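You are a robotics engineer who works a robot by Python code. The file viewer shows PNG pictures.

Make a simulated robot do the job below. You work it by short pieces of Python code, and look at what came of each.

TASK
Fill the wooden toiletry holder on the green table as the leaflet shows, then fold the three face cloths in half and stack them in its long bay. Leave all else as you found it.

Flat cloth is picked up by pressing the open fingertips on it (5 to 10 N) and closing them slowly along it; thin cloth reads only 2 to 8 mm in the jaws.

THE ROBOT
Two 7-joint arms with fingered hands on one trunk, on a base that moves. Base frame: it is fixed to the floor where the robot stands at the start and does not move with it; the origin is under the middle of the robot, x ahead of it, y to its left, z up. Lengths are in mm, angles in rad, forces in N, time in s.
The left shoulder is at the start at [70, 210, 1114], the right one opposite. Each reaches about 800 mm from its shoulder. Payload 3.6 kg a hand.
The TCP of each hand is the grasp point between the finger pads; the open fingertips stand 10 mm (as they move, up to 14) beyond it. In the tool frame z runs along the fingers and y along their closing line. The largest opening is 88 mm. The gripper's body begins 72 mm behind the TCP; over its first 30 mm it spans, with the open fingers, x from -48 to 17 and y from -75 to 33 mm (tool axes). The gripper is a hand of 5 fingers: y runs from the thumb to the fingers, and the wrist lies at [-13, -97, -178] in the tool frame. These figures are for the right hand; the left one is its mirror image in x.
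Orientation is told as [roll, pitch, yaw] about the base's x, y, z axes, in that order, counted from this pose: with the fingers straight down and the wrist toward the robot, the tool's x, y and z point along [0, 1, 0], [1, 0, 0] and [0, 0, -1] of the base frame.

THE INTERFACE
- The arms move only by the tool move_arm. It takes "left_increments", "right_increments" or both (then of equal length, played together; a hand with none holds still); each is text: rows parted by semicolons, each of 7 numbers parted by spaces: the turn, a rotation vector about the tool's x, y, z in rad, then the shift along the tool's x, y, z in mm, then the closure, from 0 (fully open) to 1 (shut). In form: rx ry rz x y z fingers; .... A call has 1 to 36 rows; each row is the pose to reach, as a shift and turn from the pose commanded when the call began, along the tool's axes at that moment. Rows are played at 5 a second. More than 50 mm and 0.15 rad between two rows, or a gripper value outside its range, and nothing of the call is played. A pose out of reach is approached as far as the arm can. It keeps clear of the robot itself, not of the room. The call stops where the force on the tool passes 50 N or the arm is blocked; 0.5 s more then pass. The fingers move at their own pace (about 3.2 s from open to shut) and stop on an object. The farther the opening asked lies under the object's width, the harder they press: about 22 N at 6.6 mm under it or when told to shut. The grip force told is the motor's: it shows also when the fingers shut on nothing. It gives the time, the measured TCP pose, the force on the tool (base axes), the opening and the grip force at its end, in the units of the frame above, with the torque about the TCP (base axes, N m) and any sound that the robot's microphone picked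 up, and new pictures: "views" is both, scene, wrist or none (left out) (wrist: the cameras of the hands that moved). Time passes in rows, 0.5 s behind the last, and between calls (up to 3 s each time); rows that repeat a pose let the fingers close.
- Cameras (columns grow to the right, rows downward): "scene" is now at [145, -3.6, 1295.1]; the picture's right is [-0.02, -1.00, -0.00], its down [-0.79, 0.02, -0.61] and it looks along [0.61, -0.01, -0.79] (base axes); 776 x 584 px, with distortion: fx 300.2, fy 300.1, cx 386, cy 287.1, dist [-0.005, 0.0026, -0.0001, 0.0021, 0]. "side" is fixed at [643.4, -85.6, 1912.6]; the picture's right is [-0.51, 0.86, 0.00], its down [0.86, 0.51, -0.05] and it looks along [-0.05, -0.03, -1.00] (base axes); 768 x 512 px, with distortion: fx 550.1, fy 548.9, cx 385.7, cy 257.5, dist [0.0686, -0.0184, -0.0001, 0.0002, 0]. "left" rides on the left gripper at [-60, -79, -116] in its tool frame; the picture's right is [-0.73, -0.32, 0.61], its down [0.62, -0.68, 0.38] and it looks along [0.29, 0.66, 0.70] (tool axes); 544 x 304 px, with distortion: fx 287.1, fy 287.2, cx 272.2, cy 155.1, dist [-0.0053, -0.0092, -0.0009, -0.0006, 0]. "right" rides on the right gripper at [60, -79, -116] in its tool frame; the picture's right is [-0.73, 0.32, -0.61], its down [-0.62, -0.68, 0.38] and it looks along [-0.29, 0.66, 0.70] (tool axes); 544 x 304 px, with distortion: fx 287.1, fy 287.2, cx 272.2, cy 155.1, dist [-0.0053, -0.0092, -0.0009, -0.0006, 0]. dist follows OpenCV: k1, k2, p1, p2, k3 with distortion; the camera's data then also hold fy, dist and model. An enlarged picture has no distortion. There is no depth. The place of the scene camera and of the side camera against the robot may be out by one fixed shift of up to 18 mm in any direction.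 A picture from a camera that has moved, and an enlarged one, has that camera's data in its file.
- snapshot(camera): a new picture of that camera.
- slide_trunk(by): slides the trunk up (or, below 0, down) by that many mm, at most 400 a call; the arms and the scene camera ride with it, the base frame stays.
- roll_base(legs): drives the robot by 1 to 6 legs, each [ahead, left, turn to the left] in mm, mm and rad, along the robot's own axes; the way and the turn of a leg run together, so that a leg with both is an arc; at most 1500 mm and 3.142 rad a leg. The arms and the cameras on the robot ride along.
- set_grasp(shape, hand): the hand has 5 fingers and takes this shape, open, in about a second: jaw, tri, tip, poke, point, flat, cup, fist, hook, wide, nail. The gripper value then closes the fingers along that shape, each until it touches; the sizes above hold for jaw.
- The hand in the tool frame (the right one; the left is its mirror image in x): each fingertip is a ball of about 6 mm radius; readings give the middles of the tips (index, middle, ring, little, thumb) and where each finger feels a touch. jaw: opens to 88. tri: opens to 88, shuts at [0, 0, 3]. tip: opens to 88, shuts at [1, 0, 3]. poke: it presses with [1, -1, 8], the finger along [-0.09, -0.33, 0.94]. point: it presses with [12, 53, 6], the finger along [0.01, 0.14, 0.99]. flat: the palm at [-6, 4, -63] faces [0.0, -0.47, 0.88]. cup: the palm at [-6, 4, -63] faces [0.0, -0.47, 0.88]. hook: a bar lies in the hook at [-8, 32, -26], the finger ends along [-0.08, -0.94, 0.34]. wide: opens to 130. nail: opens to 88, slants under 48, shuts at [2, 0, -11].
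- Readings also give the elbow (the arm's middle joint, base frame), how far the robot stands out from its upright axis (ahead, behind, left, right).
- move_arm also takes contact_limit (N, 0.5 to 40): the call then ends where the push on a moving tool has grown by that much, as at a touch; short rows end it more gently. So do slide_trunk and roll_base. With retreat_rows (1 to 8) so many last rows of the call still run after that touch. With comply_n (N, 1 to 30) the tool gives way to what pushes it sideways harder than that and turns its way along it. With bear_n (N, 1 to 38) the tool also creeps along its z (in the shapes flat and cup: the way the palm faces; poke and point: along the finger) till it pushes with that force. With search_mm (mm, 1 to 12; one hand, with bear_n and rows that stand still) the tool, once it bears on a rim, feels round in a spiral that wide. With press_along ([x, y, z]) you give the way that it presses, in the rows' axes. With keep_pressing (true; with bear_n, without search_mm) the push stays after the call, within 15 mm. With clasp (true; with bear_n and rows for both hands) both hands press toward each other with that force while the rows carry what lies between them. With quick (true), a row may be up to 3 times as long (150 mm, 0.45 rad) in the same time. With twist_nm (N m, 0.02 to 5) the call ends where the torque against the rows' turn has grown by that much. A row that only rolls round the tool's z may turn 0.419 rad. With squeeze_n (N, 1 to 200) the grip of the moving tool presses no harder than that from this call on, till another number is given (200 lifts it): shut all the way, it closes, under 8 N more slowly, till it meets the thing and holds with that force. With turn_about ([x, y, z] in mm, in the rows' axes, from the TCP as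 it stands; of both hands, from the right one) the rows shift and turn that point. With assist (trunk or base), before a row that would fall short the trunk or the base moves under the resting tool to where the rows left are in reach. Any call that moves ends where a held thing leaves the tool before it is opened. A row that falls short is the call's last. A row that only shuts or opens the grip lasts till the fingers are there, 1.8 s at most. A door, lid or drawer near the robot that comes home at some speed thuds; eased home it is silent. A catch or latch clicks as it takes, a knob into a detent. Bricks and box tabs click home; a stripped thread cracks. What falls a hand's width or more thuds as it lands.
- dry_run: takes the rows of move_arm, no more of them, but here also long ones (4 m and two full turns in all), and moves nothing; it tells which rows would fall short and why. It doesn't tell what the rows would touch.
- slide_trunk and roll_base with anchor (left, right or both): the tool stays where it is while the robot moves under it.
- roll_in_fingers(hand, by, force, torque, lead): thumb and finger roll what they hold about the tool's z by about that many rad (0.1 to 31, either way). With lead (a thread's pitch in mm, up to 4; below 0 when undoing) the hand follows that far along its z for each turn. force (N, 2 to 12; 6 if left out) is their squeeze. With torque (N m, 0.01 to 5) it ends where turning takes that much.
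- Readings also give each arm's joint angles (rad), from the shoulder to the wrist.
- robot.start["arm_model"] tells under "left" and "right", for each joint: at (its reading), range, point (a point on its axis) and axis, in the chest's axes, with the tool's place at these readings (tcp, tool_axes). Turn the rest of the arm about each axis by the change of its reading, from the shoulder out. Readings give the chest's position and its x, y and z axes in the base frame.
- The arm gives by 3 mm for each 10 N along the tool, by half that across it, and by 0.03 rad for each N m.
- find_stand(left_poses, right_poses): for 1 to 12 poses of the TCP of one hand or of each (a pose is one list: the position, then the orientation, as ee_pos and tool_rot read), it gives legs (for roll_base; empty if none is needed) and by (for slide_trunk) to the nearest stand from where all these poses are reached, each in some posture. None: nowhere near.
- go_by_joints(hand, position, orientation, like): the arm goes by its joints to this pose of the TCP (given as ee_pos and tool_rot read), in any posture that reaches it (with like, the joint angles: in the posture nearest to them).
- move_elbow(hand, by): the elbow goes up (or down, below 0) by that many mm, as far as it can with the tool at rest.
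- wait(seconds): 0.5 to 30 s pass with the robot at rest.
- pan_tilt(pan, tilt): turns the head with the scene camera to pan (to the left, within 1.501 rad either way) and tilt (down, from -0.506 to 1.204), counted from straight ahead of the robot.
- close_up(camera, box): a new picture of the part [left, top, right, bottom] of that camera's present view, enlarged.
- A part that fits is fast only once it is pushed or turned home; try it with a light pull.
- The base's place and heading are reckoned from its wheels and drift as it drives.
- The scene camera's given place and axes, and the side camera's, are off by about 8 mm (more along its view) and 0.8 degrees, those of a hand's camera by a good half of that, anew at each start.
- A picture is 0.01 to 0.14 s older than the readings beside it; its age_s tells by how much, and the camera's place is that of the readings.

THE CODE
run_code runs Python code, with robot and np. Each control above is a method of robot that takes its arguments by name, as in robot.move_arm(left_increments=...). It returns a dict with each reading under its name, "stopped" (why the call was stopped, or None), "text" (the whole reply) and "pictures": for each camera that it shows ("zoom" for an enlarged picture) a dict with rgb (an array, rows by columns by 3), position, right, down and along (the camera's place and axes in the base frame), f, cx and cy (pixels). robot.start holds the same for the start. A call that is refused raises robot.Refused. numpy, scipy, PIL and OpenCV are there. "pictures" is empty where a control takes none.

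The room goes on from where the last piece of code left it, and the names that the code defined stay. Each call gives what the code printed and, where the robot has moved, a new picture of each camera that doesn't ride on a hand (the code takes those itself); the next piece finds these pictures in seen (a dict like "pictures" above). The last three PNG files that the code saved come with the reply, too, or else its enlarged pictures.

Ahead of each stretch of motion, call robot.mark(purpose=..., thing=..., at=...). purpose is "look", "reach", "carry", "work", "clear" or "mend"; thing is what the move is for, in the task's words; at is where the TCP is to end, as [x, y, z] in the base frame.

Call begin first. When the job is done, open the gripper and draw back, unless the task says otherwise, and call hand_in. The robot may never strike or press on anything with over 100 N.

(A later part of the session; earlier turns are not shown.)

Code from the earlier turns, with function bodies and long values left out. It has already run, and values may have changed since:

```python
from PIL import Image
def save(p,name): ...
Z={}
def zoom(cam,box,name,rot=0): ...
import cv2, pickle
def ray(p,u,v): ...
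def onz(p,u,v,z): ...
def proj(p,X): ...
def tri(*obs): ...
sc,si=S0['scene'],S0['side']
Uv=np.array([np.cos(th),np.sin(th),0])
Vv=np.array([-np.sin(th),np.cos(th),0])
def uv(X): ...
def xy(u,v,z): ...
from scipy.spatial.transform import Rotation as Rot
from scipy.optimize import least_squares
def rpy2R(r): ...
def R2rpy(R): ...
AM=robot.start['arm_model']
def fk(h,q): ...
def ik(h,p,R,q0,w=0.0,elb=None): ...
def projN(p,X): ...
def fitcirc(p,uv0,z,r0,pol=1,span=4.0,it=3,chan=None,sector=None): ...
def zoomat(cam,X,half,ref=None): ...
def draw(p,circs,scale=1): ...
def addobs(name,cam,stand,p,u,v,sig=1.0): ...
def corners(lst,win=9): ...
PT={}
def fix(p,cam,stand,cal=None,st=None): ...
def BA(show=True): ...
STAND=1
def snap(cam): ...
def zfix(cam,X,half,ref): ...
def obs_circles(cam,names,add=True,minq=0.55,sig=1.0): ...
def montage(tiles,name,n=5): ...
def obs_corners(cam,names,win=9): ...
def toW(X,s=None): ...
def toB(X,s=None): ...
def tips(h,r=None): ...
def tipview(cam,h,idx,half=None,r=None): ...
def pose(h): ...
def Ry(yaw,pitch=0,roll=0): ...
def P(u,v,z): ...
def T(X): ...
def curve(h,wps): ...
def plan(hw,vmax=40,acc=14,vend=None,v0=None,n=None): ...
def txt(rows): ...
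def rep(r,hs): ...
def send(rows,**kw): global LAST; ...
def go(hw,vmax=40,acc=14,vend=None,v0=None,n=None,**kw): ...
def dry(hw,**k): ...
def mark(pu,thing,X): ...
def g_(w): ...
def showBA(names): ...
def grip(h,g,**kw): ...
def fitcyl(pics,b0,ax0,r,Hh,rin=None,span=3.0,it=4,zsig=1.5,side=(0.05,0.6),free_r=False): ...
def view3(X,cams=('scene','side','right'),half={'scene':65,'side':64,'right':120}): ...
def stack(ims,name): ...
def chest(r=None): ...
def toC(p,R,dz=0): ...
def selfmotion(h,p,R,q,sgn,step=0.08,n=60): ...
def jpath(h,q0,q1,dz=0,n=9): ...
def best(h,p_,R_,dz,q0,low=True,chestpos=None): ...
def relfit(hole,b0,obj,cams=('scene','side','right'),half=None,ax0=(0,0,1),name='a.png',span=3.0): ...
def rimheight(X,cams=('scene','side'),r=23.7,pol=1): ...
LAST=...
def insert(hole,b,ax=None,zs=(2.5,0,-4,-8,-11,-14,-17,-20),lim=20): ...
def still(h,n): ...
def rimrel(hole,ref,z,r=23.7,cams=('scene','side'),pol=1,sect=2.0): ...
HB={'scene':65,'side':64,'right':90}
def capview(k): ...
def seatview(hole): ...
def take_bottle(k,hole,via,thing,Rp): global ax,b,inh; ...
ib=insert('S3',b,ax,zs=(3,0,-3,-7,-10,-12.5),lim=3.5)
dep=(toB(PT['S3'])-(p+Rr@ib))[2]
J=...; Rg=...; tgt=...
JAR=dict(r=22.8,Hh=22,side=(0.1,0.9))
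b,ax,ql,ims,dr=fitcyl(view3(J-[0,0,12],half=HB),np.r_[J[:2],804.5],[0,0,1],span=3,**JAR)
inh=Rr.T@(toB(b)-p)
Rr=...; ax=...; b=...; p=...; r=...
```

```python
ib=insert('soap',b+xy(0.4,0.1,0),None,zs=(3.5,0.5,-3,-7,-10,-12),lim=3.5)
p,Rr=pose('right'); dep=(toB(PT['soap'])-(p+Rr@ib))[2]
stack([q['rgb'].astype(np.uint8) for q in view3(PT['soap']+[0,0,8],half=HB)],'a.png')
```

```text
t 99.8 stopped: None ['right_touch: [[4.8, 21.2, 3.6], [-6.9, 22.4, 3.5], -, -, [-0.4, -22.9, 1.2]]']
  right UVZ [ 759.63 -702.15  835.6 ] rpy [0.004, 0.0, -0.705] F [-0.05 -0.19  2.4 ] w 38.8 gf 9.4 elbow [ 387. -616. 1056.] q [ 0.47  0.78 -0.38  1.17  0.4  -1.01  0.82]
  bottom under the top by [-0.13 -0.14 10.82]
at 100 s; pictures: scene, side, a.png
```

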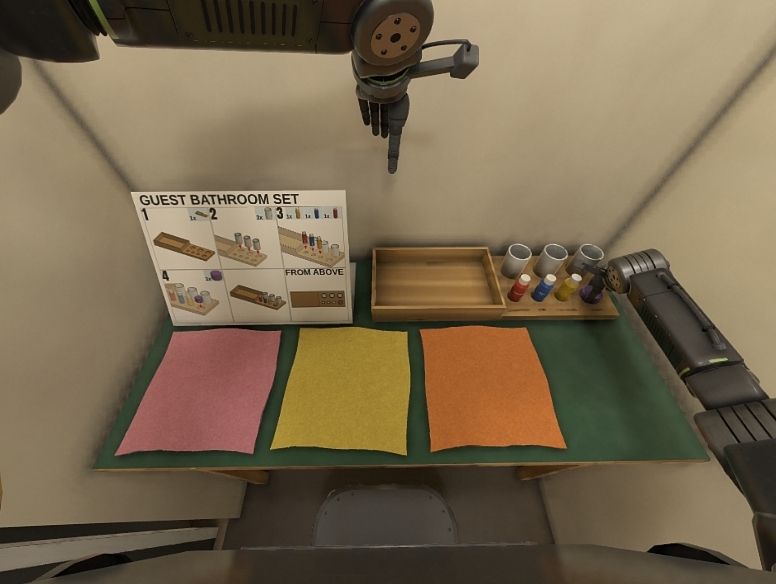

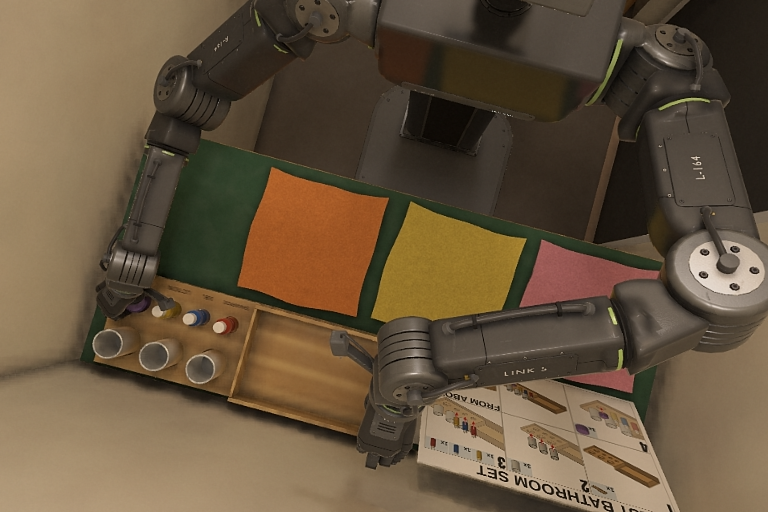

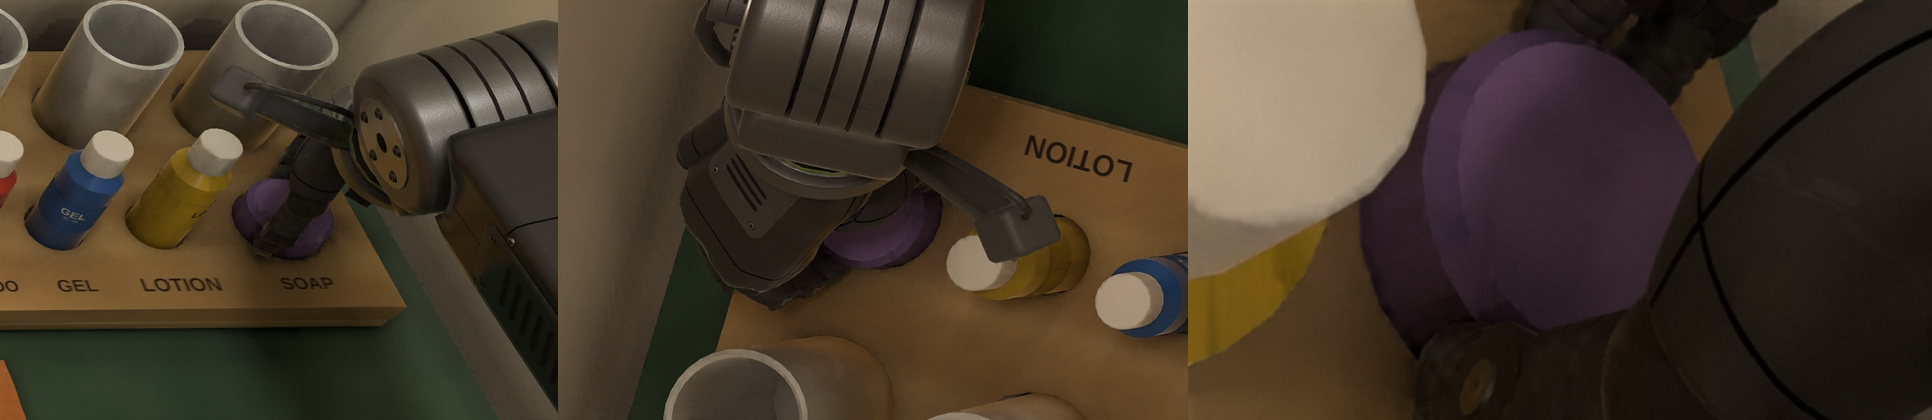

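```python
def zc(cam,box): return fix(robot.close_up(camera=cam,box=box)['pictures']['zoom'],cam,STAND)
qb=zc('scene',[360,225,520,345]); Image.fromarray(draw(qb,[],2)).save('a.png')
qo=zc('side',[225,160,405,325]); Image.fromarray(draw(qo,[],2)).save('b.png')
qh=zc('side',[215,285,420,450]); Image.fromarray(draw(qh,[],2)).save('c.png')
```

```text
at 100 s; pictures: a.png, b.png, c.png
```

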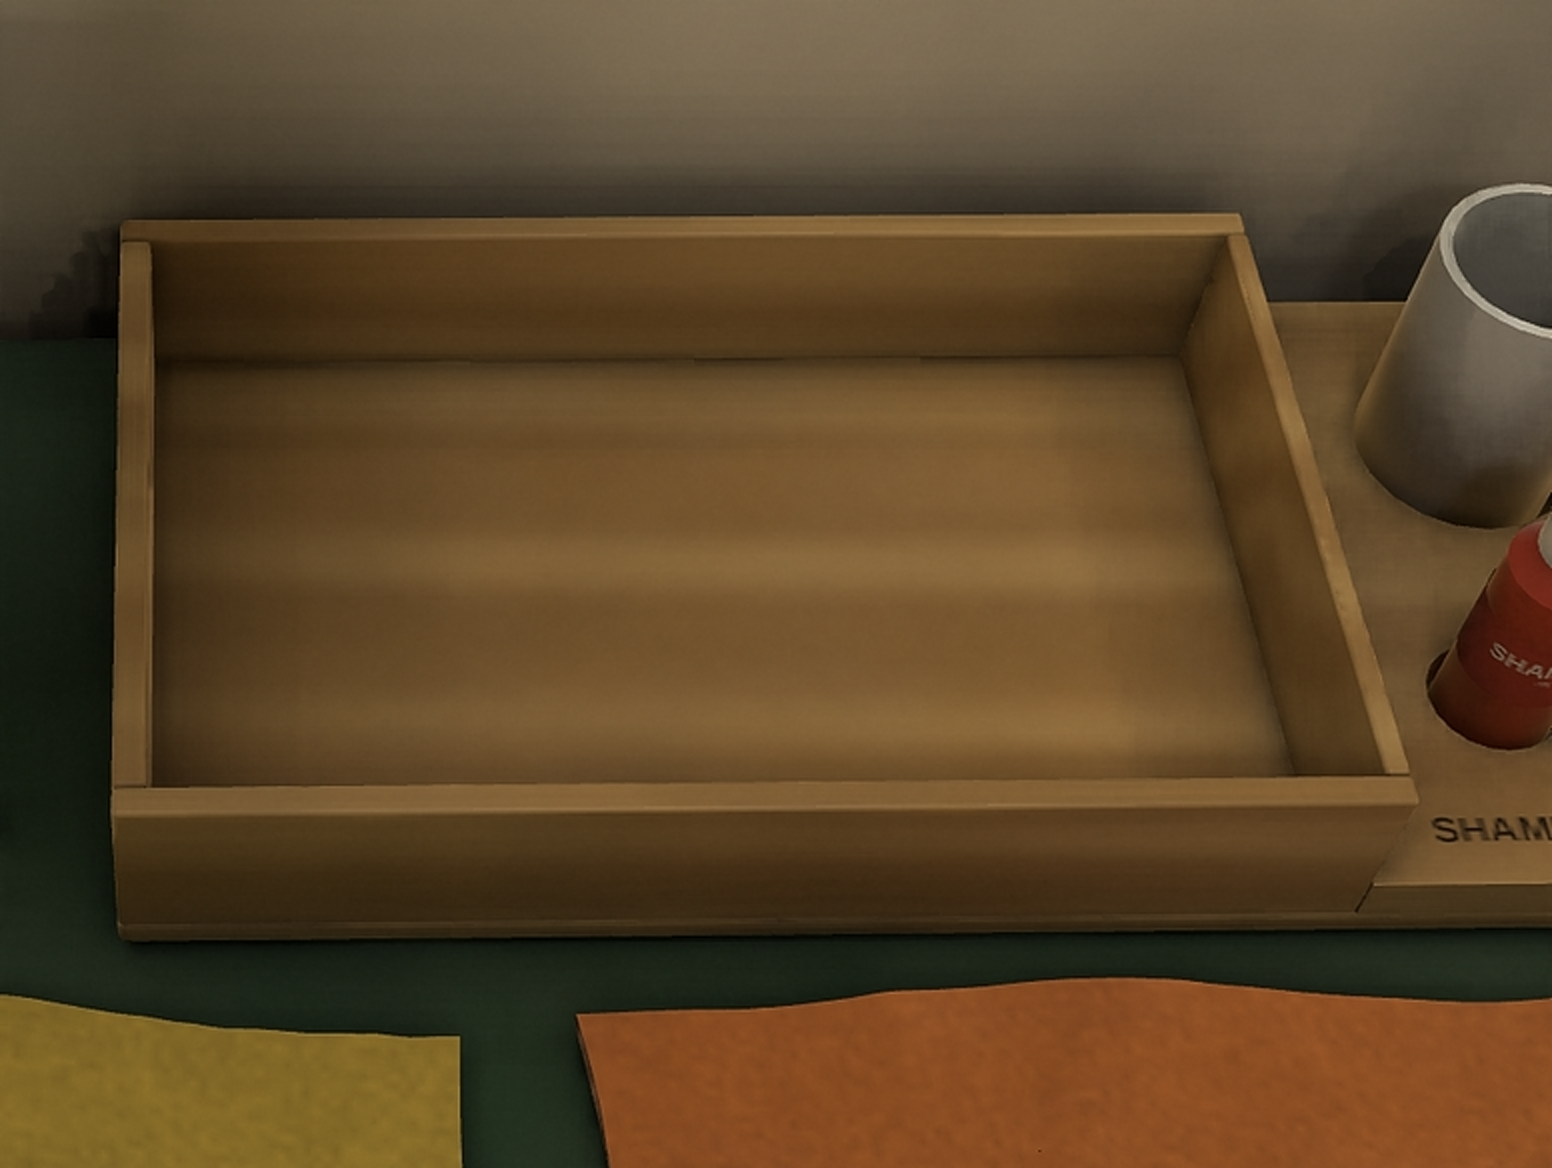

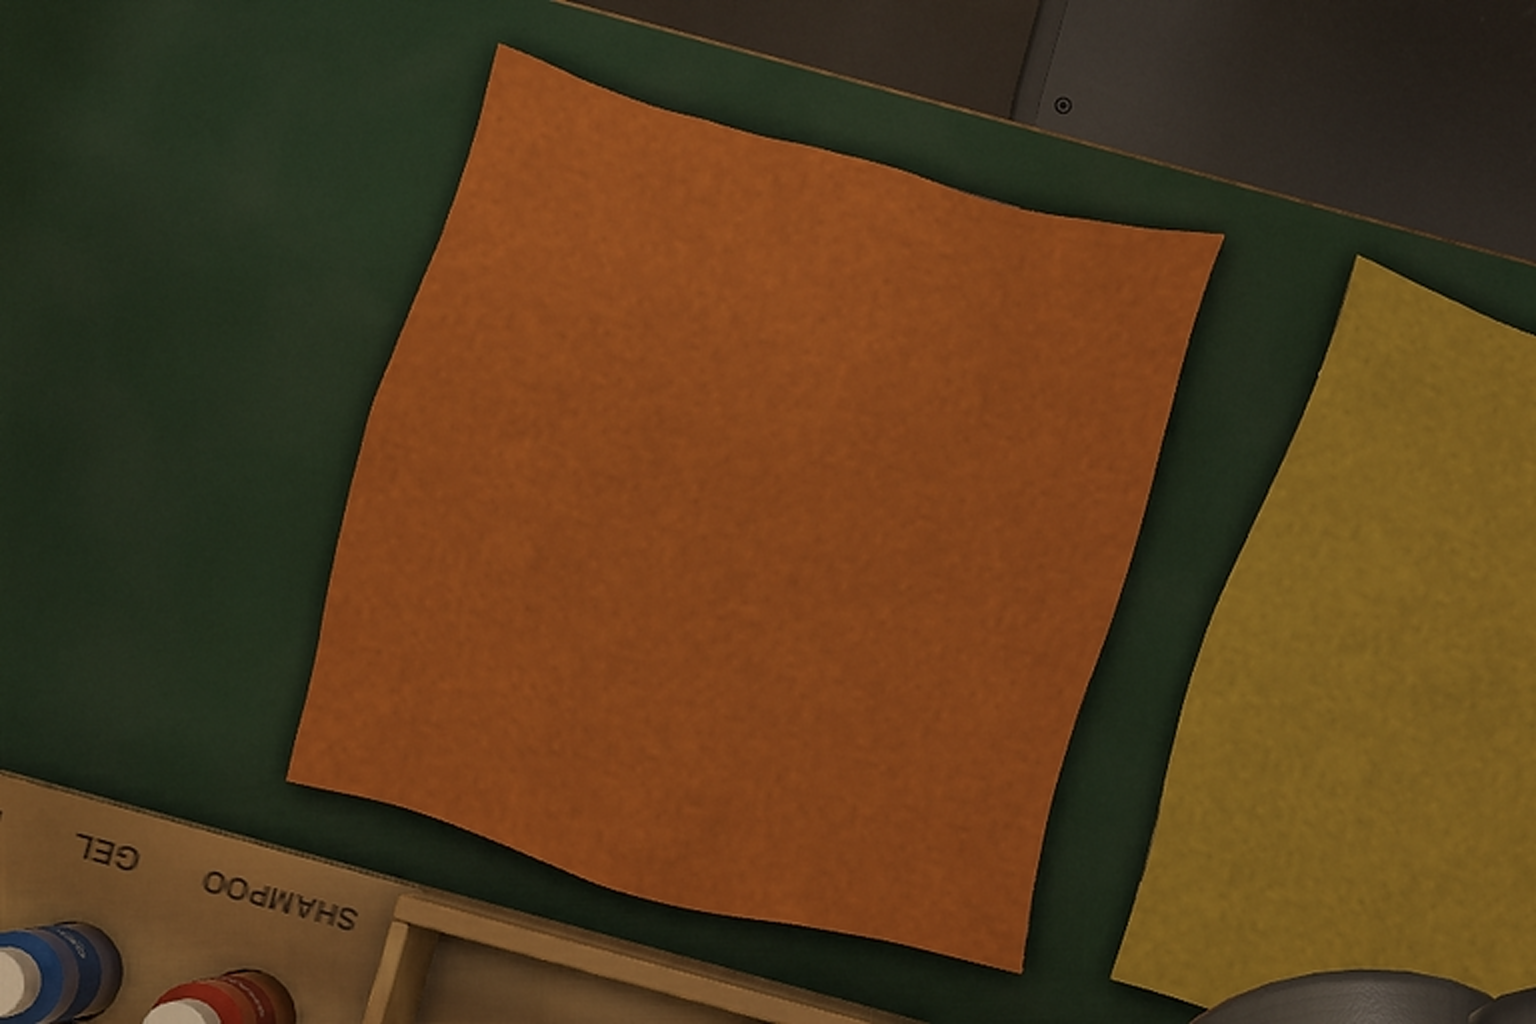

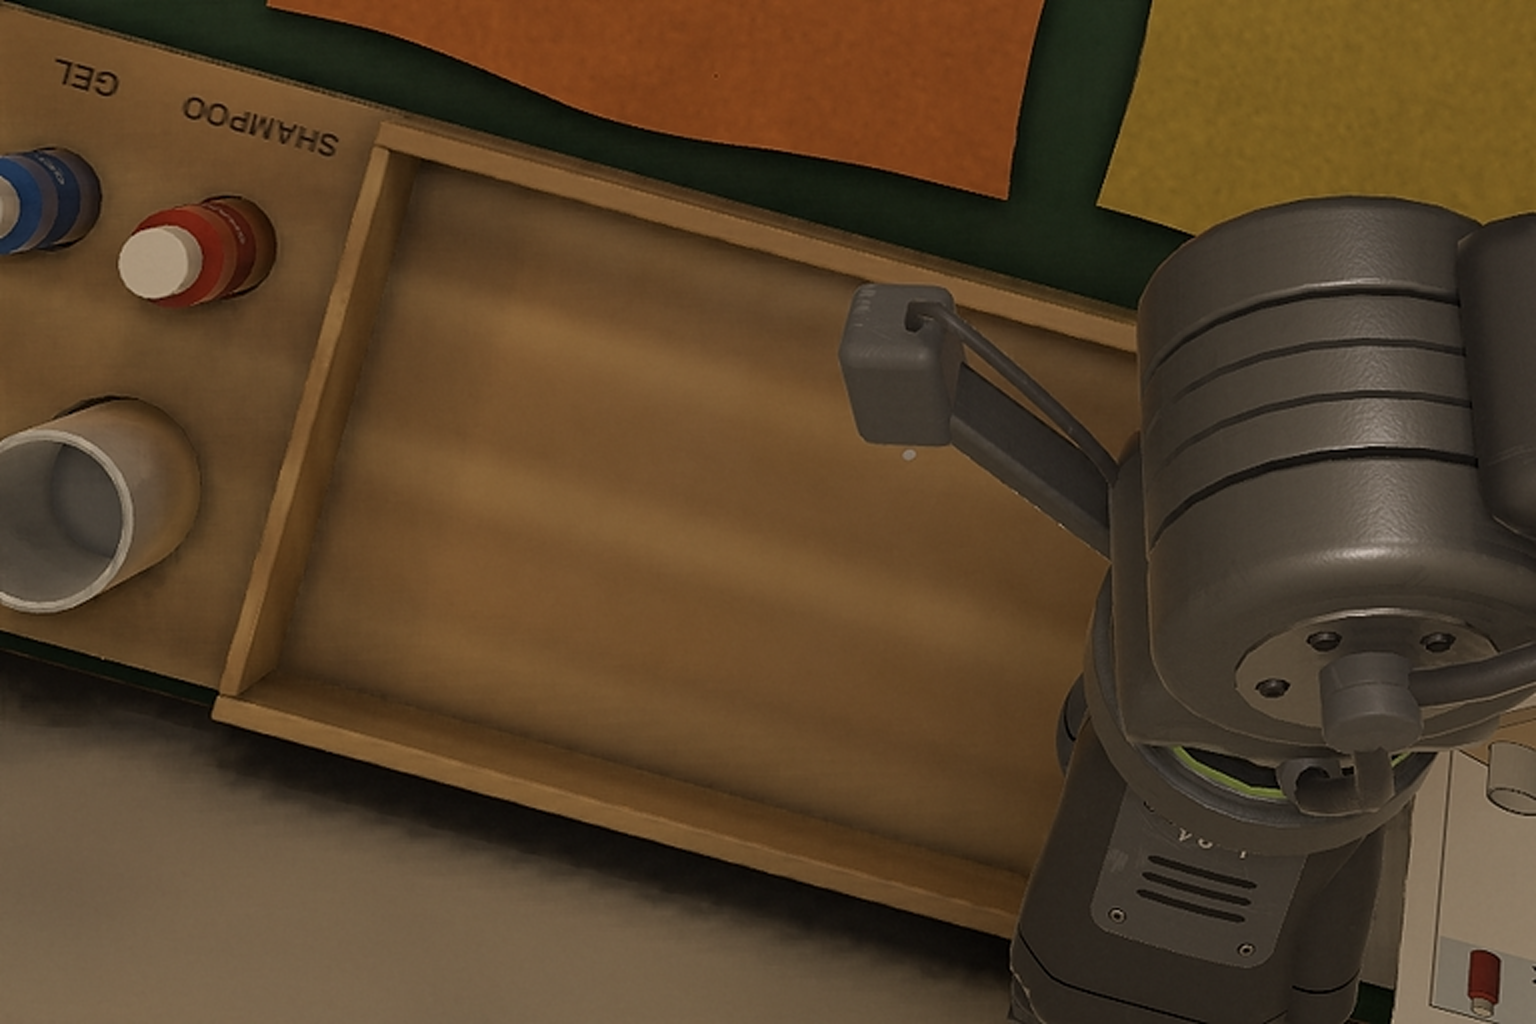

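```python
def h2(u,v): return (u-0.5)/2,(v-0.5)/2
for k,a,b_ in [('front right outer',(1417,801),(384,122)),('front right inner',(1388,773),(391,150)),('back right inner',(1228,236),(238,695)),('back right outer',(1241,213),(213,718)),('floor back right',(1181,354),(274,673))]:
    X,e=tri((qb,*h2(*a)),(qh,*h2(*b_))); print(k,uv(X),e)
zt=uv(tri((qb,*h2(1417,801)),(qh,*h2(384,122)))[0])[2]
for k,a in [('fl outer',(111,815)),('fl inner',(149,786)),('bl inner',(151,243)),('bl outer',(122,221))]: print(k,uv(onz(qb,*h2(*a),zt)))
scF=fix(snap('scene'),'scene',1); siF=fix(snap('side'),'side',1); sc0=fix(sc,'scene',0); si0=fix(si,'side',0)
print('table nl',uv(tri((sc0,127,392),(si0,681,267))[0]),'nr',uv(tri((fix(Z['si_items'],'side',0),212,18),(fix(Z['sc_items'],'scene',0),738,507))[0]))
for a in [(497,310),(560,405),(640,538),(263,370),(266,485),(255,540)]: print('floor',a,uv(onz(sc0,*a,0)))
print('rwall',uv(onz(si0,255,148,0)),uv(onz(si0,272,85,0)))
# wall corners: two views of the vertical lines
def vline(o1,o2):
    A=[];B=[]
    for q,u,v in(o1,o2):
        o,d=ray(q,u,v); n=np.array([-d[1],d[0]]); n/=np.linalg.norm(n); A.append(n); B.append(n@o[:2])
    return uv(np.r_[np.linalg.solve(A,B),0])
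print('back right corner',vline((sc0,590,48),(scF,700,150)),'back left',vline((sc0,70,80),(scF,70,113)),vline((sc0,70,80),(si0,760,470)))
print('leaflet',[uv(tri((sc0,*a),(scF,*b_))[0]) for a,b_ in(((331,76),(345,190)),((356,224),(353,321)),((98,100),(131,191)),((168,259),(174,325)))])
im=cv2.resize(np.clip(snap('side')['rgb'][:260,300:]*1.8,0,255).astype(np.uint8),None,fx=3,fy=3,interpolation=cv2.INTER_CUBIC); Image.fromarray(im).save('a.png')
im=cv2.resize(np.clip(snap('scene')['rgb']*1.3,0,255).astype(np.uint8),None,fx=2,fy=2,interpolation=cv2.INTER_CUBIC); Image.fromarray(im).save('b.png')
```

```text
front right outer [ 700.39 -470.46  861.96] [0.4, 0.4]
front right inner [ 708.15 -465.9   861.85] [0.3, 0.3]
back right inner [ 879.56 -465.58  861.91] [0.7, 0.7]
back right outer [ 888.3  -471.06  861.64] [0.7, 0.7]
floor back right [ 883.14 -467.19  811.05] [0.7, 0.7]
fl outer [ 699.44 -171.91  861.96]
fl inner [ 707.24 -180.49  861.96]
bl inner [ 878.91 -179.91  861.96]
bl outer [ 887.05 -172.15  861.96]
table nl [406.79 320.96 798.98] nr [ 408.89 -787.23  799.64]
floor (497, 310) [ 777.72 -820.83    0.  ]
floor (560, 405) [ 283.7  -841.87    0.  ]
floor (640, 538) [-157.05 -833.41    0.  ]
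floor (263, 370) [779.21 339.04   0.  ]
floor (266, 485) [335.5  347.81   0.  ]
floor (255, 540) [190.   390.42   0.  ]
rwall [ 252.12 -811.93    0.  ] [  20.35 -814.82    0.  ]
back right corner [ 671.61 -565.85    0.  ] back left [884.31 330.51   0.  ] [692.08 235.55   0.  ]
leaflet [array([ 842.44, -125.63, 1066.13]), array([ 708.18, -126.65,  793.79]), array([ 844.9 ,  291.87, 1064.35]), array([696.7 , 293.82, 803.42])]
at 100 s; pictures: a.png, b.png
```

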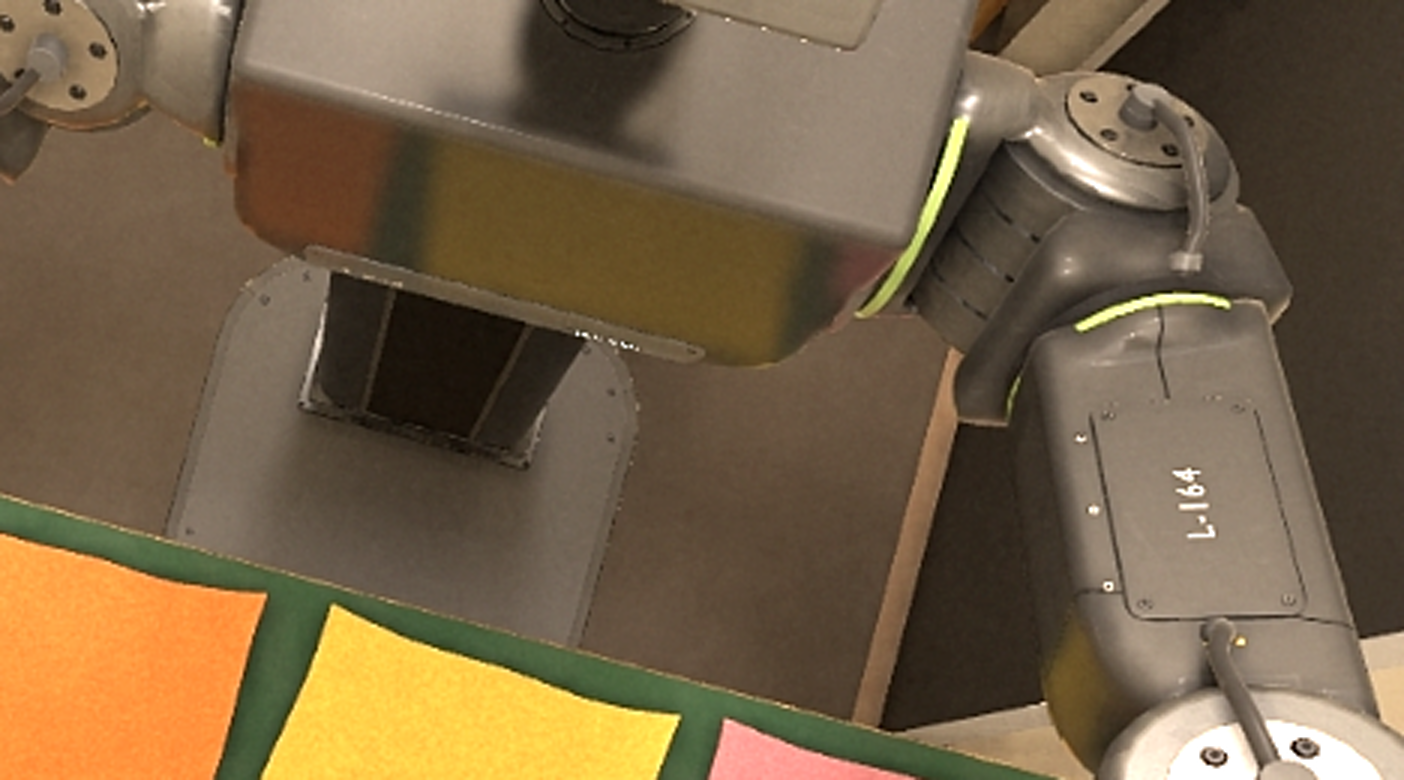

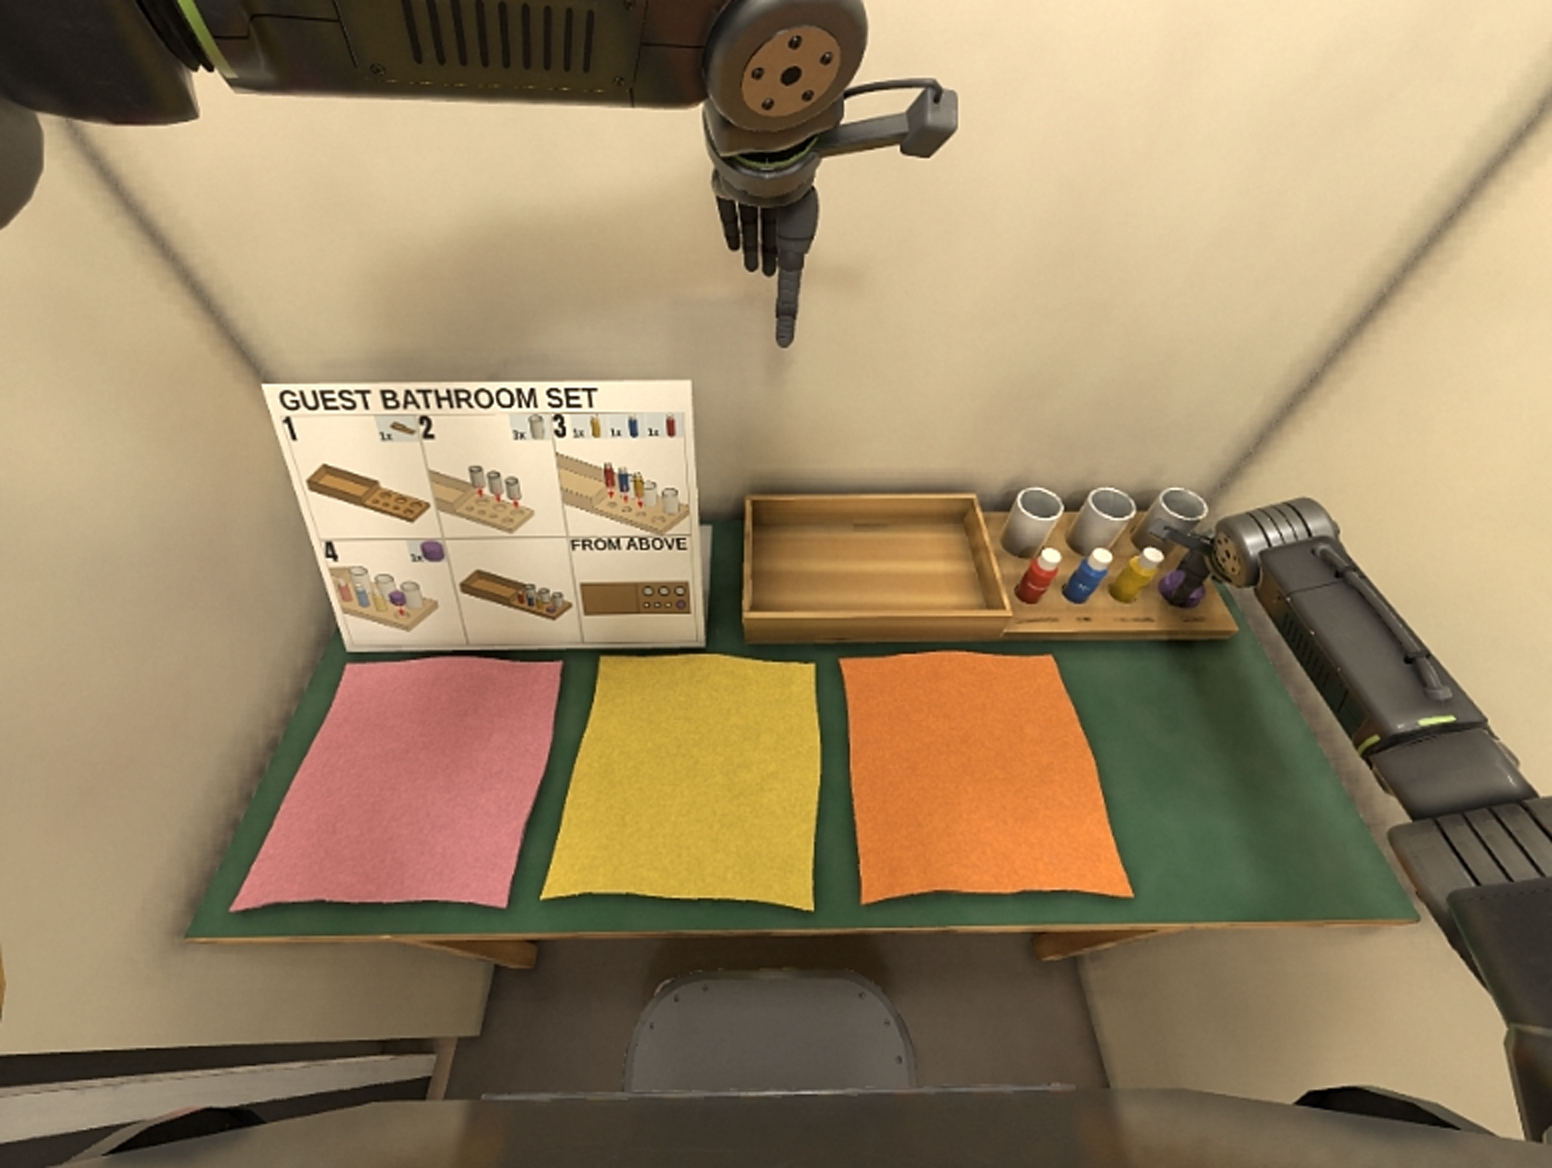

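```python
def bestT(h,t,rpy,stand,q0,elbV=None):
    """all in table coordinates; stand=(U0,V0,zs,heading)"""
    A=Rot.from_euler('z',stand[3]).as_matrix(); c=np.array(stand[:3],float)
    pc=A.T@(np.array(t,float)-c); Rc=A.T@rpy2R(rpy); lo,hi=np.array(AM[h]['range']).T; hi=hi.copy(); hi[1]=1.5
    def f(q):
        tt,Rq,P_=fk(h,q); m=np.minimum(q-lo,hi-q)
        return np.r_[tt-pc,300*Rot.from_matrix(Rq@Rc.T).as_rotvec(),2*np.exp(-m/0.2),0.05*(q-q0)]
    s=least_squares(f,np.clip(q0,lo+.05,hi-.05),bounds=(lo,hi)); m=np.minimum(s.x-lo,hi-s.x)
    return s.x,np.linalg.norm(s.fun[:6]),m.min(),int(m.argmin())+1,c+A@fk(h,s.x)[2][3]
q00=np.array([0.3,0.8,-0.4,1.8,0.5,-1.0,0.7])
def show(stand,Vc,keys):
    for nm,u,v,z,pi in keys:
        o=''
        for h,s in(('left',1),('right',-1)):
            q,e,m,j,el=bestT(h,(u,(Vc if v is None else v)+85*s,z),(0,pi,-0.05*s),stand,q00); o+=f' | {h[0]} e{e:.0f} m{m:.2f}j{j} el{el.round()} q{q.round(1)}'
        print('  ',nm,o)
K=[('pinch',552,None,812,0),('lift',570,None,935,0),('wall',700,-323,935,0.1),('lay',818,-323,826,0.3)]
for st in[(194,-196,1244,0),(235,-215,1244,0),(235,-215,1200,0),(235,-215,1200,-0.2)]:
    print(st); show(st,-404,K)
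print('yellow'); show((235,-215,1220,0),-124,K[:2])
for st in[(200,-100,1220,0),(200,-120,1220,0.3)]:
    print('pink',st); show(st,157,K[:2])
print(rpy2R([0,0.3,0])[:,2])
```

```text
(194, -196, 1244, 0)
   pinch  | l e0 m0.11j6 el[255. -92. 955.] q[-0.1 -0.3 -0.8  1.6 -0.7 -1.3  0.7] | r e0 m0.36j4 el[ 201. -636. 1051.] q[-0.4  0.9 -0.2  2.1  0.3 -0.9  0.6]
   lift  | l e33 m0.00j6 el[ 244. -124.  970.] q[-0.1 -0.4 -0.8  1.9 -0.7 -1.4  0.5] | r e0 m0.11j4 el[ 242. -685. 1118.] q[-0.4  1.1  0.   2.4  0.6 -1.1  0.8]
   wall  | l e0 m0.39j6 el[ 568.   23. 1273.] q[ 1.7  0.1 -2.1  1.7  1.  -1.   1.8] | r e0 m0.48j6 el[ 461. -640. 1237.] q[ 1.6  1.  -2.   2.   0.9 -0.9  1.3]
   lay  | l e8 m0.10j2 el[ 523. -104. 1132.] q[ 1.2 -0.3 -1.6  0.2  1.2 -0.9  0.6] | r e0 m0.61j6 el[ 534. -517. 1154.] q[ 1.3  0.5 -1.8  0.9  1.4 -0.8  0.5]
(235, -215, 1244, 0)
   pinch  | l e0 m0.14j2 el[ 244. -103.  958.] q[-0.3 -0.3 -0.8  1.8 -0.8 -1.3  0.7] | r e0 m0.26j4 el[ 214. -654. 1061.] q[-0.6  0.9 -0.2  2.3  0.2 -0.9  0.7]
   lift  | l e23 m0.00j6 el[ 235. -144.  978.] q[-0.3 -0.4 -0.9  2.1 -0.8 -1.4  0.4] | r e9 m0.00j4 el[ 263. -705. 1126.] q[-0.6  1.2  0.1  2.5  0.5 -1.1  0.9]
   wall  | l e0 m0.36j6 el[ 607.   18. 1289.] q[ 1.8  0.1 -2.2  1.9  1.  -1.1  1.9] | r e0 m0.39j4 el[ 499. -661. 1242.] q[ 1.6  1.  -2.1  2.1  0.8 -1.   1.4]
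   lay  | l e0 m0.40j2 el[ 593.  -32. 1145.] q[ 1.3 -0.  -1.9  0.9  1.2 -0.9  1. ] | r e0 m0.59j6 el[ 564. -565. 1164.] q[ 1.3  0.6 -1.9  1.2  1.2 -0.8  0.8]
(235, -215, 1200, 0)
   pinch  | l e0 m0.07j2 el[ 232. -124.  925.] q[-0.3 -0.3 -0.8  1.9 -0.8 -1.3  0.6] | r e0 m0.12j4 el[ 219. -671. 1037.] q[-0.6  0.9 -0.1  2.4  0.2 -1.   0.8]
   lift  | l e0 m0.13j2 el[ 569. -110. 1313.] q[ 2.  -0.3 -2.1  2.1  1.1 -1.2  2.4] | r e28 m0.00j4 el[ 282. -717. 1107.] q[-0.5  1.2  0.2  2.5  0.7 -1.2  0.8]
   wall  | l e0 m0.38j6 el[ 598.   20. 1286.] q[ 1.9  0.2 -2.2  1.9  1.1 -1.   1.9] | r e0 m0.34j4 el[ 493. -664. 1228.] q[ 1.8  1.  -2.1  2.2  0.9 -1.   1.4]
   lay  | l e0 m0.44j2 el[ 605.  -19. 1142.] q[ 1.4  0.  -2.   1.   1.3 -1.   1.1] | r e0 m0.55j6 el[ 566. -577. 1153.] q[ 1.4  0.6 -1.9  1.3  1.3 -0.9  0.8]
(235, -215, 1200, -0.2)
   pinch  | l e0 m0.08j2 el[ 237. -118.  927.] q[-0.4 -0.3 -0.7  2.  -0.9 -1.3  0.6] | r e0 m0.21j4 el[ 226. -684. 1025.] q[-0.   1.  -0.6  2.3  0.3 -1.   0.8]
   lift  | l e0 m0.21j2 el[ 584. -153. 1340.] q[ 2.1 -0.2 -2.2  2.2  1.2 -1.2  2.6] | r e0 m0.01j4 el[ 318. -736. 1206.] q[ 1.8  1.3 -2.2  2.5  0.6 -1.   1.3]
   wall  | l e0 m0.30j6 el[ 636.   18. 1290.] q[ 1.9  0.4 -2.3  2.1  1.  -1.1  2. ] | r e0 m0.45j6 el[ 475. -650. 1236.] q[ 1.8  0.7 -2.1  2.   1.  -1.   1.3]
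   lay  | l e0 m0.46j6 el[ 648.   -0. 1162.] q[ 1.5  0.4 -2.   1.3  1.2 -0.9  1.3] | r e0 m0.55j6 el[ 540. -546. 1141.] q[ 1.4  0.3 -1.9  1.   1.4 -0.9  0.7]
yellow
   pinch  | l e0 m0.14j4 el[172.  32. 943.] q[-0.5  0.1 -0.1  2.4 -0.  -1.2  0.1] | r e0 m0.19j6 el[ 196. -352.  941.] q[-0.4 -0.2 -0.6  2.1 -0.6 -1.2  0.4]
   lift  | l e36 m0.00j4 el[ 472.  252. 1188.] q[ 1.5  1.1 -2.   2.5  0.5 -1.3  1.6] | r e0 m0.16j4 el[ 580. -371. 1344.] q[ 2.1 -0.1 -2.3  2.4  0.9 -1.2  2.6]
pink (200, -100, 1220, 0)
   pinch  | l e0 m0.35j4 el[ 180.  345. 1039.] q[-0.6  0.9  0.1  2.2  0.5 -0.9  0.4] | r e0 m0.02j2 el[ 279. -174.  944.] q[-0.  -0.4 -0.9  1.5 -0.7 -1.4  0.8]
   lift  | l e0 m0.13j4 el[ 213.  393. 1105.] q[-0.7  1.1  0.4  2.4  0.8 -1.1  0.6] | r e0 m0.06j2 el[ 543. -181. 1272.] q[ 1.8 -0.3 -2.1  1.7  1.1 -1.3  2.2]
pink (200, -120, 1220, 0.3)
   pinch  | l e0 m0.52j6 el[ 179.  344. 1031.] q[ 0.1  0.9 -0.6  2.   0.6 -0.9  0.4] | r e0 m0.02j2 el[ 284. -177.  941.] q[-0.1 -0.4 -0.7  1.7 -0.8 -1.4  0.8]
   lift  | l e0 m0.34j2 el[ 212.  390. 1111.] q[ 0.6  1.2 -0.8  2.2  0.8 -1.1  0.6] | r e0 m0.19j2 el[ 566. -133. 1318.] q[ 2.  -0.2 -2.2  1.9  1.2 -1.2  2.5]
[-0.3   0.   -0.96]
at 100 s; pictures: none, as the robot has not moved
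```

```python
def path_margin(stand,Vc,qs,pitch=0.3,Ul=816,verbose=False,half=83):
    K=[(552,Vc,850,0),(552,Vc,812,0),(562,Vc,865,0),(600,Vc*0.7-323*0.3,915,0),(680,-323,932,0.05),(750,-323,912,0.15),(795,-323,865,pitch*0.9),(Ul,-323,826,pitch),(Ul,-323,900,pitch)]
    o={}
    for h,s in(('left',1),('right',-1)):
        q=qs[h]; o[h]=[]
        for u,v,z,pi in K:
            q,e,m,j,el=bestT(h,(u,v+half*s,z),(0,pi,-0.05*s),stand,q); o[h].append(f'{m:.2f}j{j}' if e<2 else f'X{e:.0f}')
            if verbose: print(h,u,z,q.round(2),el.round())
        print('   ',h,' '.join(o[h]))
qs={'left':np.array(LAST['left_joint angles']),'right':np.array(LAST['right_joint angles'])}
for st in[(194,-196,1244,0),(194,-196,1190,0),(215,-215,1230,0),(215,-215,1244,-0.15),(200,-215,1244,-0.25)]:
    print(st); path_margin(st,-404,qs)
path_margin((215,-215,1244,-0.15),-404,qs,verbose=True)
```

```text
(194, -196, 1244, 0)
    left 0.11j2 0.11j6 0.12j2 0.22j2 0.35j6 0.43j6 0.34j2 X8 0.27j2
    right 0.25j4 0.36j4 0.24j4 0.21j4 0.45j4 0.55j6 0.59j6 0.62j6 0.54j6
(194, -196, 1190, 0)
    left 0.10j2 0.11j2 0.12j2 0.23j2 0.38j6 0.43j6 0.37j2 0.24j2 0.31j2
    right 0.12j4 0.21j4 0.11j4 0.12j4 0.38j4 0.50j6 0.53j6 0.56j6 0.49j6
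(215, -215, 1230, 0)
    left 0.10j2 0.09j6 0.11j2 0.22j6 0.34j6 0.43j6 0.46j2 0.35j2 0.41j2
    right 0.14j4 0.25j4 0.13j4 0.10j4 0.34j4 0.50j6 0.55j6 0.59j6 0.52j6
(215, -215, 1244, -0.15)
    left 0.10j6 0.09j6 0.13j6 0.21j6 0.28j6 0.40j6 0.47j6 0.51j6 0.46j6
    right 0.25j4 0.36j4 0.24j4 0.22j4 0.44j6 0.54j6 0.57j6 0.60j6 0.53j6
(200, -215, 1244, -0.25)
    left 0.11j6 0.09j6 0.14j6 0.19j3 0.26j6 0.39j6 0.48j6 0.52j6 0.46j6
    right 0.35j4 0.45j4 0.34j4 0.34j4 0.49j6 0.57j6 0.55j2 X3 0.46j2
left 552 850 [ 1.63 -0.25 -2.39  1.94  0.83 -1.31  2.62] [ 589. -153. 1241.]
left 552 812 [ 1.49 -0.23 -2.42  1.84  0.73 -1.33  2.58] [ 589. -146. 1198.]
left 562 865 [ 1.68 -0.23 -2.37  1.96  0.86 -1.29  2.59] [ 592. -148. 1257.]
left 600 915 [ 1.86 -0.09 -2.34  2.06  0.9  -1.2   2.51] [ 600. -108. 1310.]
left 680 932 [ 1.8   0.3  -2.27  2.    0.86 -1.13  2.1 ] [ 617.    7. 1293.]
left 750 912 [ 1.64  0.35 -2.13  1.66  1.02 -1.02  1.7 ] [ 620.   20. 1251.]
left 795 865 [ 1.46  0.28 -2.03  1.26  1.21 -0.94  1.32] [ 618.   -3. 1200.]
left 816 826 [ 1.33  0.2  -1.96  0.99  1.25 -0.9   1.13] [ 610.  -27. 1161.]
left 816 900 [ 1.54  0.25 -2.05  1.18  1.38 -0.96  1.19] [ 621.  -11. 1222.]
    left 0.10j6 0.09j6 0.13j6 0.21j6 0.28j6 0.40j6 0.47j6 0.51j6 0.46j6
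right 552 850 [-0.06  1.01 -0.59  2.26  0.28 -1.03  0.82] [ 227. -682. 1067.]
right 552 812 [-0.13  0.91 -0.56  2.15  0.22 -0.95  0.75] [ 215. -662. 1043.]
right 562 865 [ 0.05  1.05 -0.66  2.28  0.33 -1.05  0.86] [ 244. -691. 1079.]
right 600 915 [ 1.46  1.09 -2.05  2.29  0.43 -0.99  1.45] [ 373. -713. 1214.]
right 680 932 [ 1.6   0.74 -2.05  2.03  0.72 -0.97  1.45] [ 464. -654. 1239.]
right 750 912 [ 1.53  0.58 -1.97  1.62  1.02 -0.88  1.13] [ 497. -615. 1223.]
right 795 865 [ 1.4   0.37 -1.92  1.17  1.3  -0.84  0.78] [ 524. -561. 1186.]
right 816 826 [ 1.28  0.23 -1.86  0.83  1.4  -0.82  0.55] [ 531. -518. 1150.]
right 816 900 [ 1.48  0.31 -1.96  1.06  1.49 -0.88  0.65] [ 535. -544. 1208.]
    right 0.25j4 0.36j4 0.24j4 0.22j4 0.44j6 0.54j6 0.57j6 0.60j6 0.53j6
at 100 s; pictures: none, as the robot has not moved
```

```python
def ortho(q,u0,u1,v0,v1,z,res=1.0):
    us=np.arange(u1,u0,-res); vs=np.arange(v1,v0,-res); UU,VV=np.meshgrid(us,vs,indexing='ij')
    X=UU[...,None]*Uv+VV[...,None]*Vv+np.array([0,0,z]); Pp=projN(q,X.reshape(-1,3)).reshape(*UU.shape,2).astype(np.float32)
    return cv2.remap(np.asarray(q['rgb']).astype(np.uint8),Pp[...,0],Pp[...,1],cv2.INTER_LINEAR),UU,VV
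def clothmask(im,col):
    hsv=cv2.cvtColor(cv2.GaussianBlur(im,(0,0),1),cv2.COLOR_RGB2HSV).astype(int); H_,S_,V_=hsv[...,0],hsv[...,1],hsv[...,2]
    m={'o':(H_>=6)&(H_<=14)&(S_>165),'y':(H_>=19)&(H_<=28)&(S_>160),'p':((H_>=172)|(H_<=5))&(S_>80)}[col]&(V_>60)
    m=cv2.morphologyEx(m.astype(np.uint8),cv2.MORPH_OPEN,np.ones((5,5),np.uint8)); n,lab,st,_=cv2.connectedComponentsWithStats(m)
    return lab==(1+np.argmax(st[1:,4]))
def clothmap(col,Vc,cam='scene',z=809):
    ref=snap(cam); X=xy(552,Vc,z); p_,q=zfix(cam,X,130,ref)
    im,UU,VV=ortho(q,400,697,Vc-145,Vc+145,z); m=clothmask(im,col)
    uc,vc=UU[m].mean(),VV[m].mean(); o=[]
    for dv in(110,83,40,0,-40,-83,-110):
        j=np.argmin(np.abs(VV[0]-vc-dv)); us=UU[m[:,j],j]; o.append((dv,round(us.min()),round(us.max()),round(us.mean(),1)))
    i=np.argmin(np.abs(UU[:,0]-uc)); vs=VV[i,m[i]]
    print(col,cam,'centre',round(uc,1),round(vc,1),'area',m.sum(),'mid row V',vs.min(),vs.max(),o); im=im.copy(); im[m^cv2.erode(m.astype(np.uint8),np.ones((3,3),np.uint8)).astype(bool)]=(0,255,255)
    return uc,vc,im
ims=[]; CL={}
for col,Vc in(('p',157),('y',-124),('o',-404)):
    uc,vc,im=clothmap(col,Vc); CL[col]=(uc,vc); ims.append(im)
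clothmap('o',-404,'side')
Image.fromarray(np.hstack(ims)).save('a.png')
HW=83; YW=0.12
def two(u,v,z,pitch=0,g=None,hw=None,rot=0):
    hw=hw or HW
    return {h:(P(u-s*hw*np.sin(rot),v+s*hw*np.cos(rot),z),Ry(rot-YW*s,pitch),g) for h,s in(('left',1),('right',-1))}
def seq(*L): return {h:[x[h] for x in L] for h in('left','right')}
uc,vc=CL['o']; p,Rr=pose('right'); pl,Rl=pose('left')
def drytxt(rows): return [l for l in robot.dry_run(**{h+'_increments':txt(x) for h,x in rows.items()})['text'].split('\n') if 'fingertips' not in l]
w0=seq({'right':(p+[0,0,22],Rr,g_(54)),'left':(pl+xy(-8,-4,-20),Rl,0)},
  {'right':(P(700,-690,900),Ry(-0.5),g_(58)),'left':(P(715,-235,1090),Ry(-0.03),0)},
  {'right':(P(590,-545,895),Ry(-0.0),g_(60)),'left':(P(590,-300,920),Ry(-0.1),g_(70))},two(uc,vc,845,g=g_(60)))
w1=seq(two(uc,vc,810),two(uc+10,vc,865),two(600,vc+25,915),two(680,-323,932,0.05),two(750,-323,912,0.15),two(795,-323,865,0.25))
rows=plan({h:w0[h]+w1[h] for h in w0},vmax=48,acc=30); print(len(rows['left']),drytxt(rows))
```

```text
p scene centre 555.2 158.4 area 60957 mid row V 31.0 281.0 [(110, 429, 675, np.float64(552.0)), (83, 434, 677, np.float64(555.5)), (40, 435, 680, np.float64(557.5)), (0, 433, 683, np.float64(558.0)), (-40, 434, 679, np.float64(556.5)), (-83, 432, 675, np.float64(553.5)), (-110, 428, 675, np.float64(551.5))]
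y scene centre 555.6 -124.0 area 60845 mid row V -251.0 0.0 [(110, 437, 682, np.float64(559.5)), (83, 438, 682, np.float64(560.0)), (40, 436, 682, np.float64(559.0)), (0, 432, 683, np.float64(557.5)), (-40, 431, 679, np.float64(555.0)), (-83, 426, 672, np.float64(549.0)), (-110, 423, 670, np.float64(546.5))]
o scene centre 556.6 -407.1 area 61432 mid row V -535.0 -283.0 [(110, 428, 677, np.float64(552.5)), (83, 433, 677, np.float64(555.0)), (40, 436, 682, np.float64(559.0)), (0, 434, 685, np.float64(559.5)), (-40, 436, 682, np.float64(559.0)), (-83, 433, 677, np.float64(555.0)), (-110, 429, 678, np.float64(553.5))]
o side centre 556.6 -407.5 area 61552 mid row V -535.0 -283.0 [(110, 429, 677, np.float64(553.0)), (83, 433, 677, np.float64(555.0)), (40, 435, 682, np.float64(558.5)), (0, 434, 685, np.float64(559.5)), (-40, 435, 681, np.float64(558.0)), (-83, 433, 677, np.float64(555.0)), (-110, 429, 679, np.float64(554.0))]
19 ['every row is in reach']
at 100 s; pictures: scene, side, a.png
```

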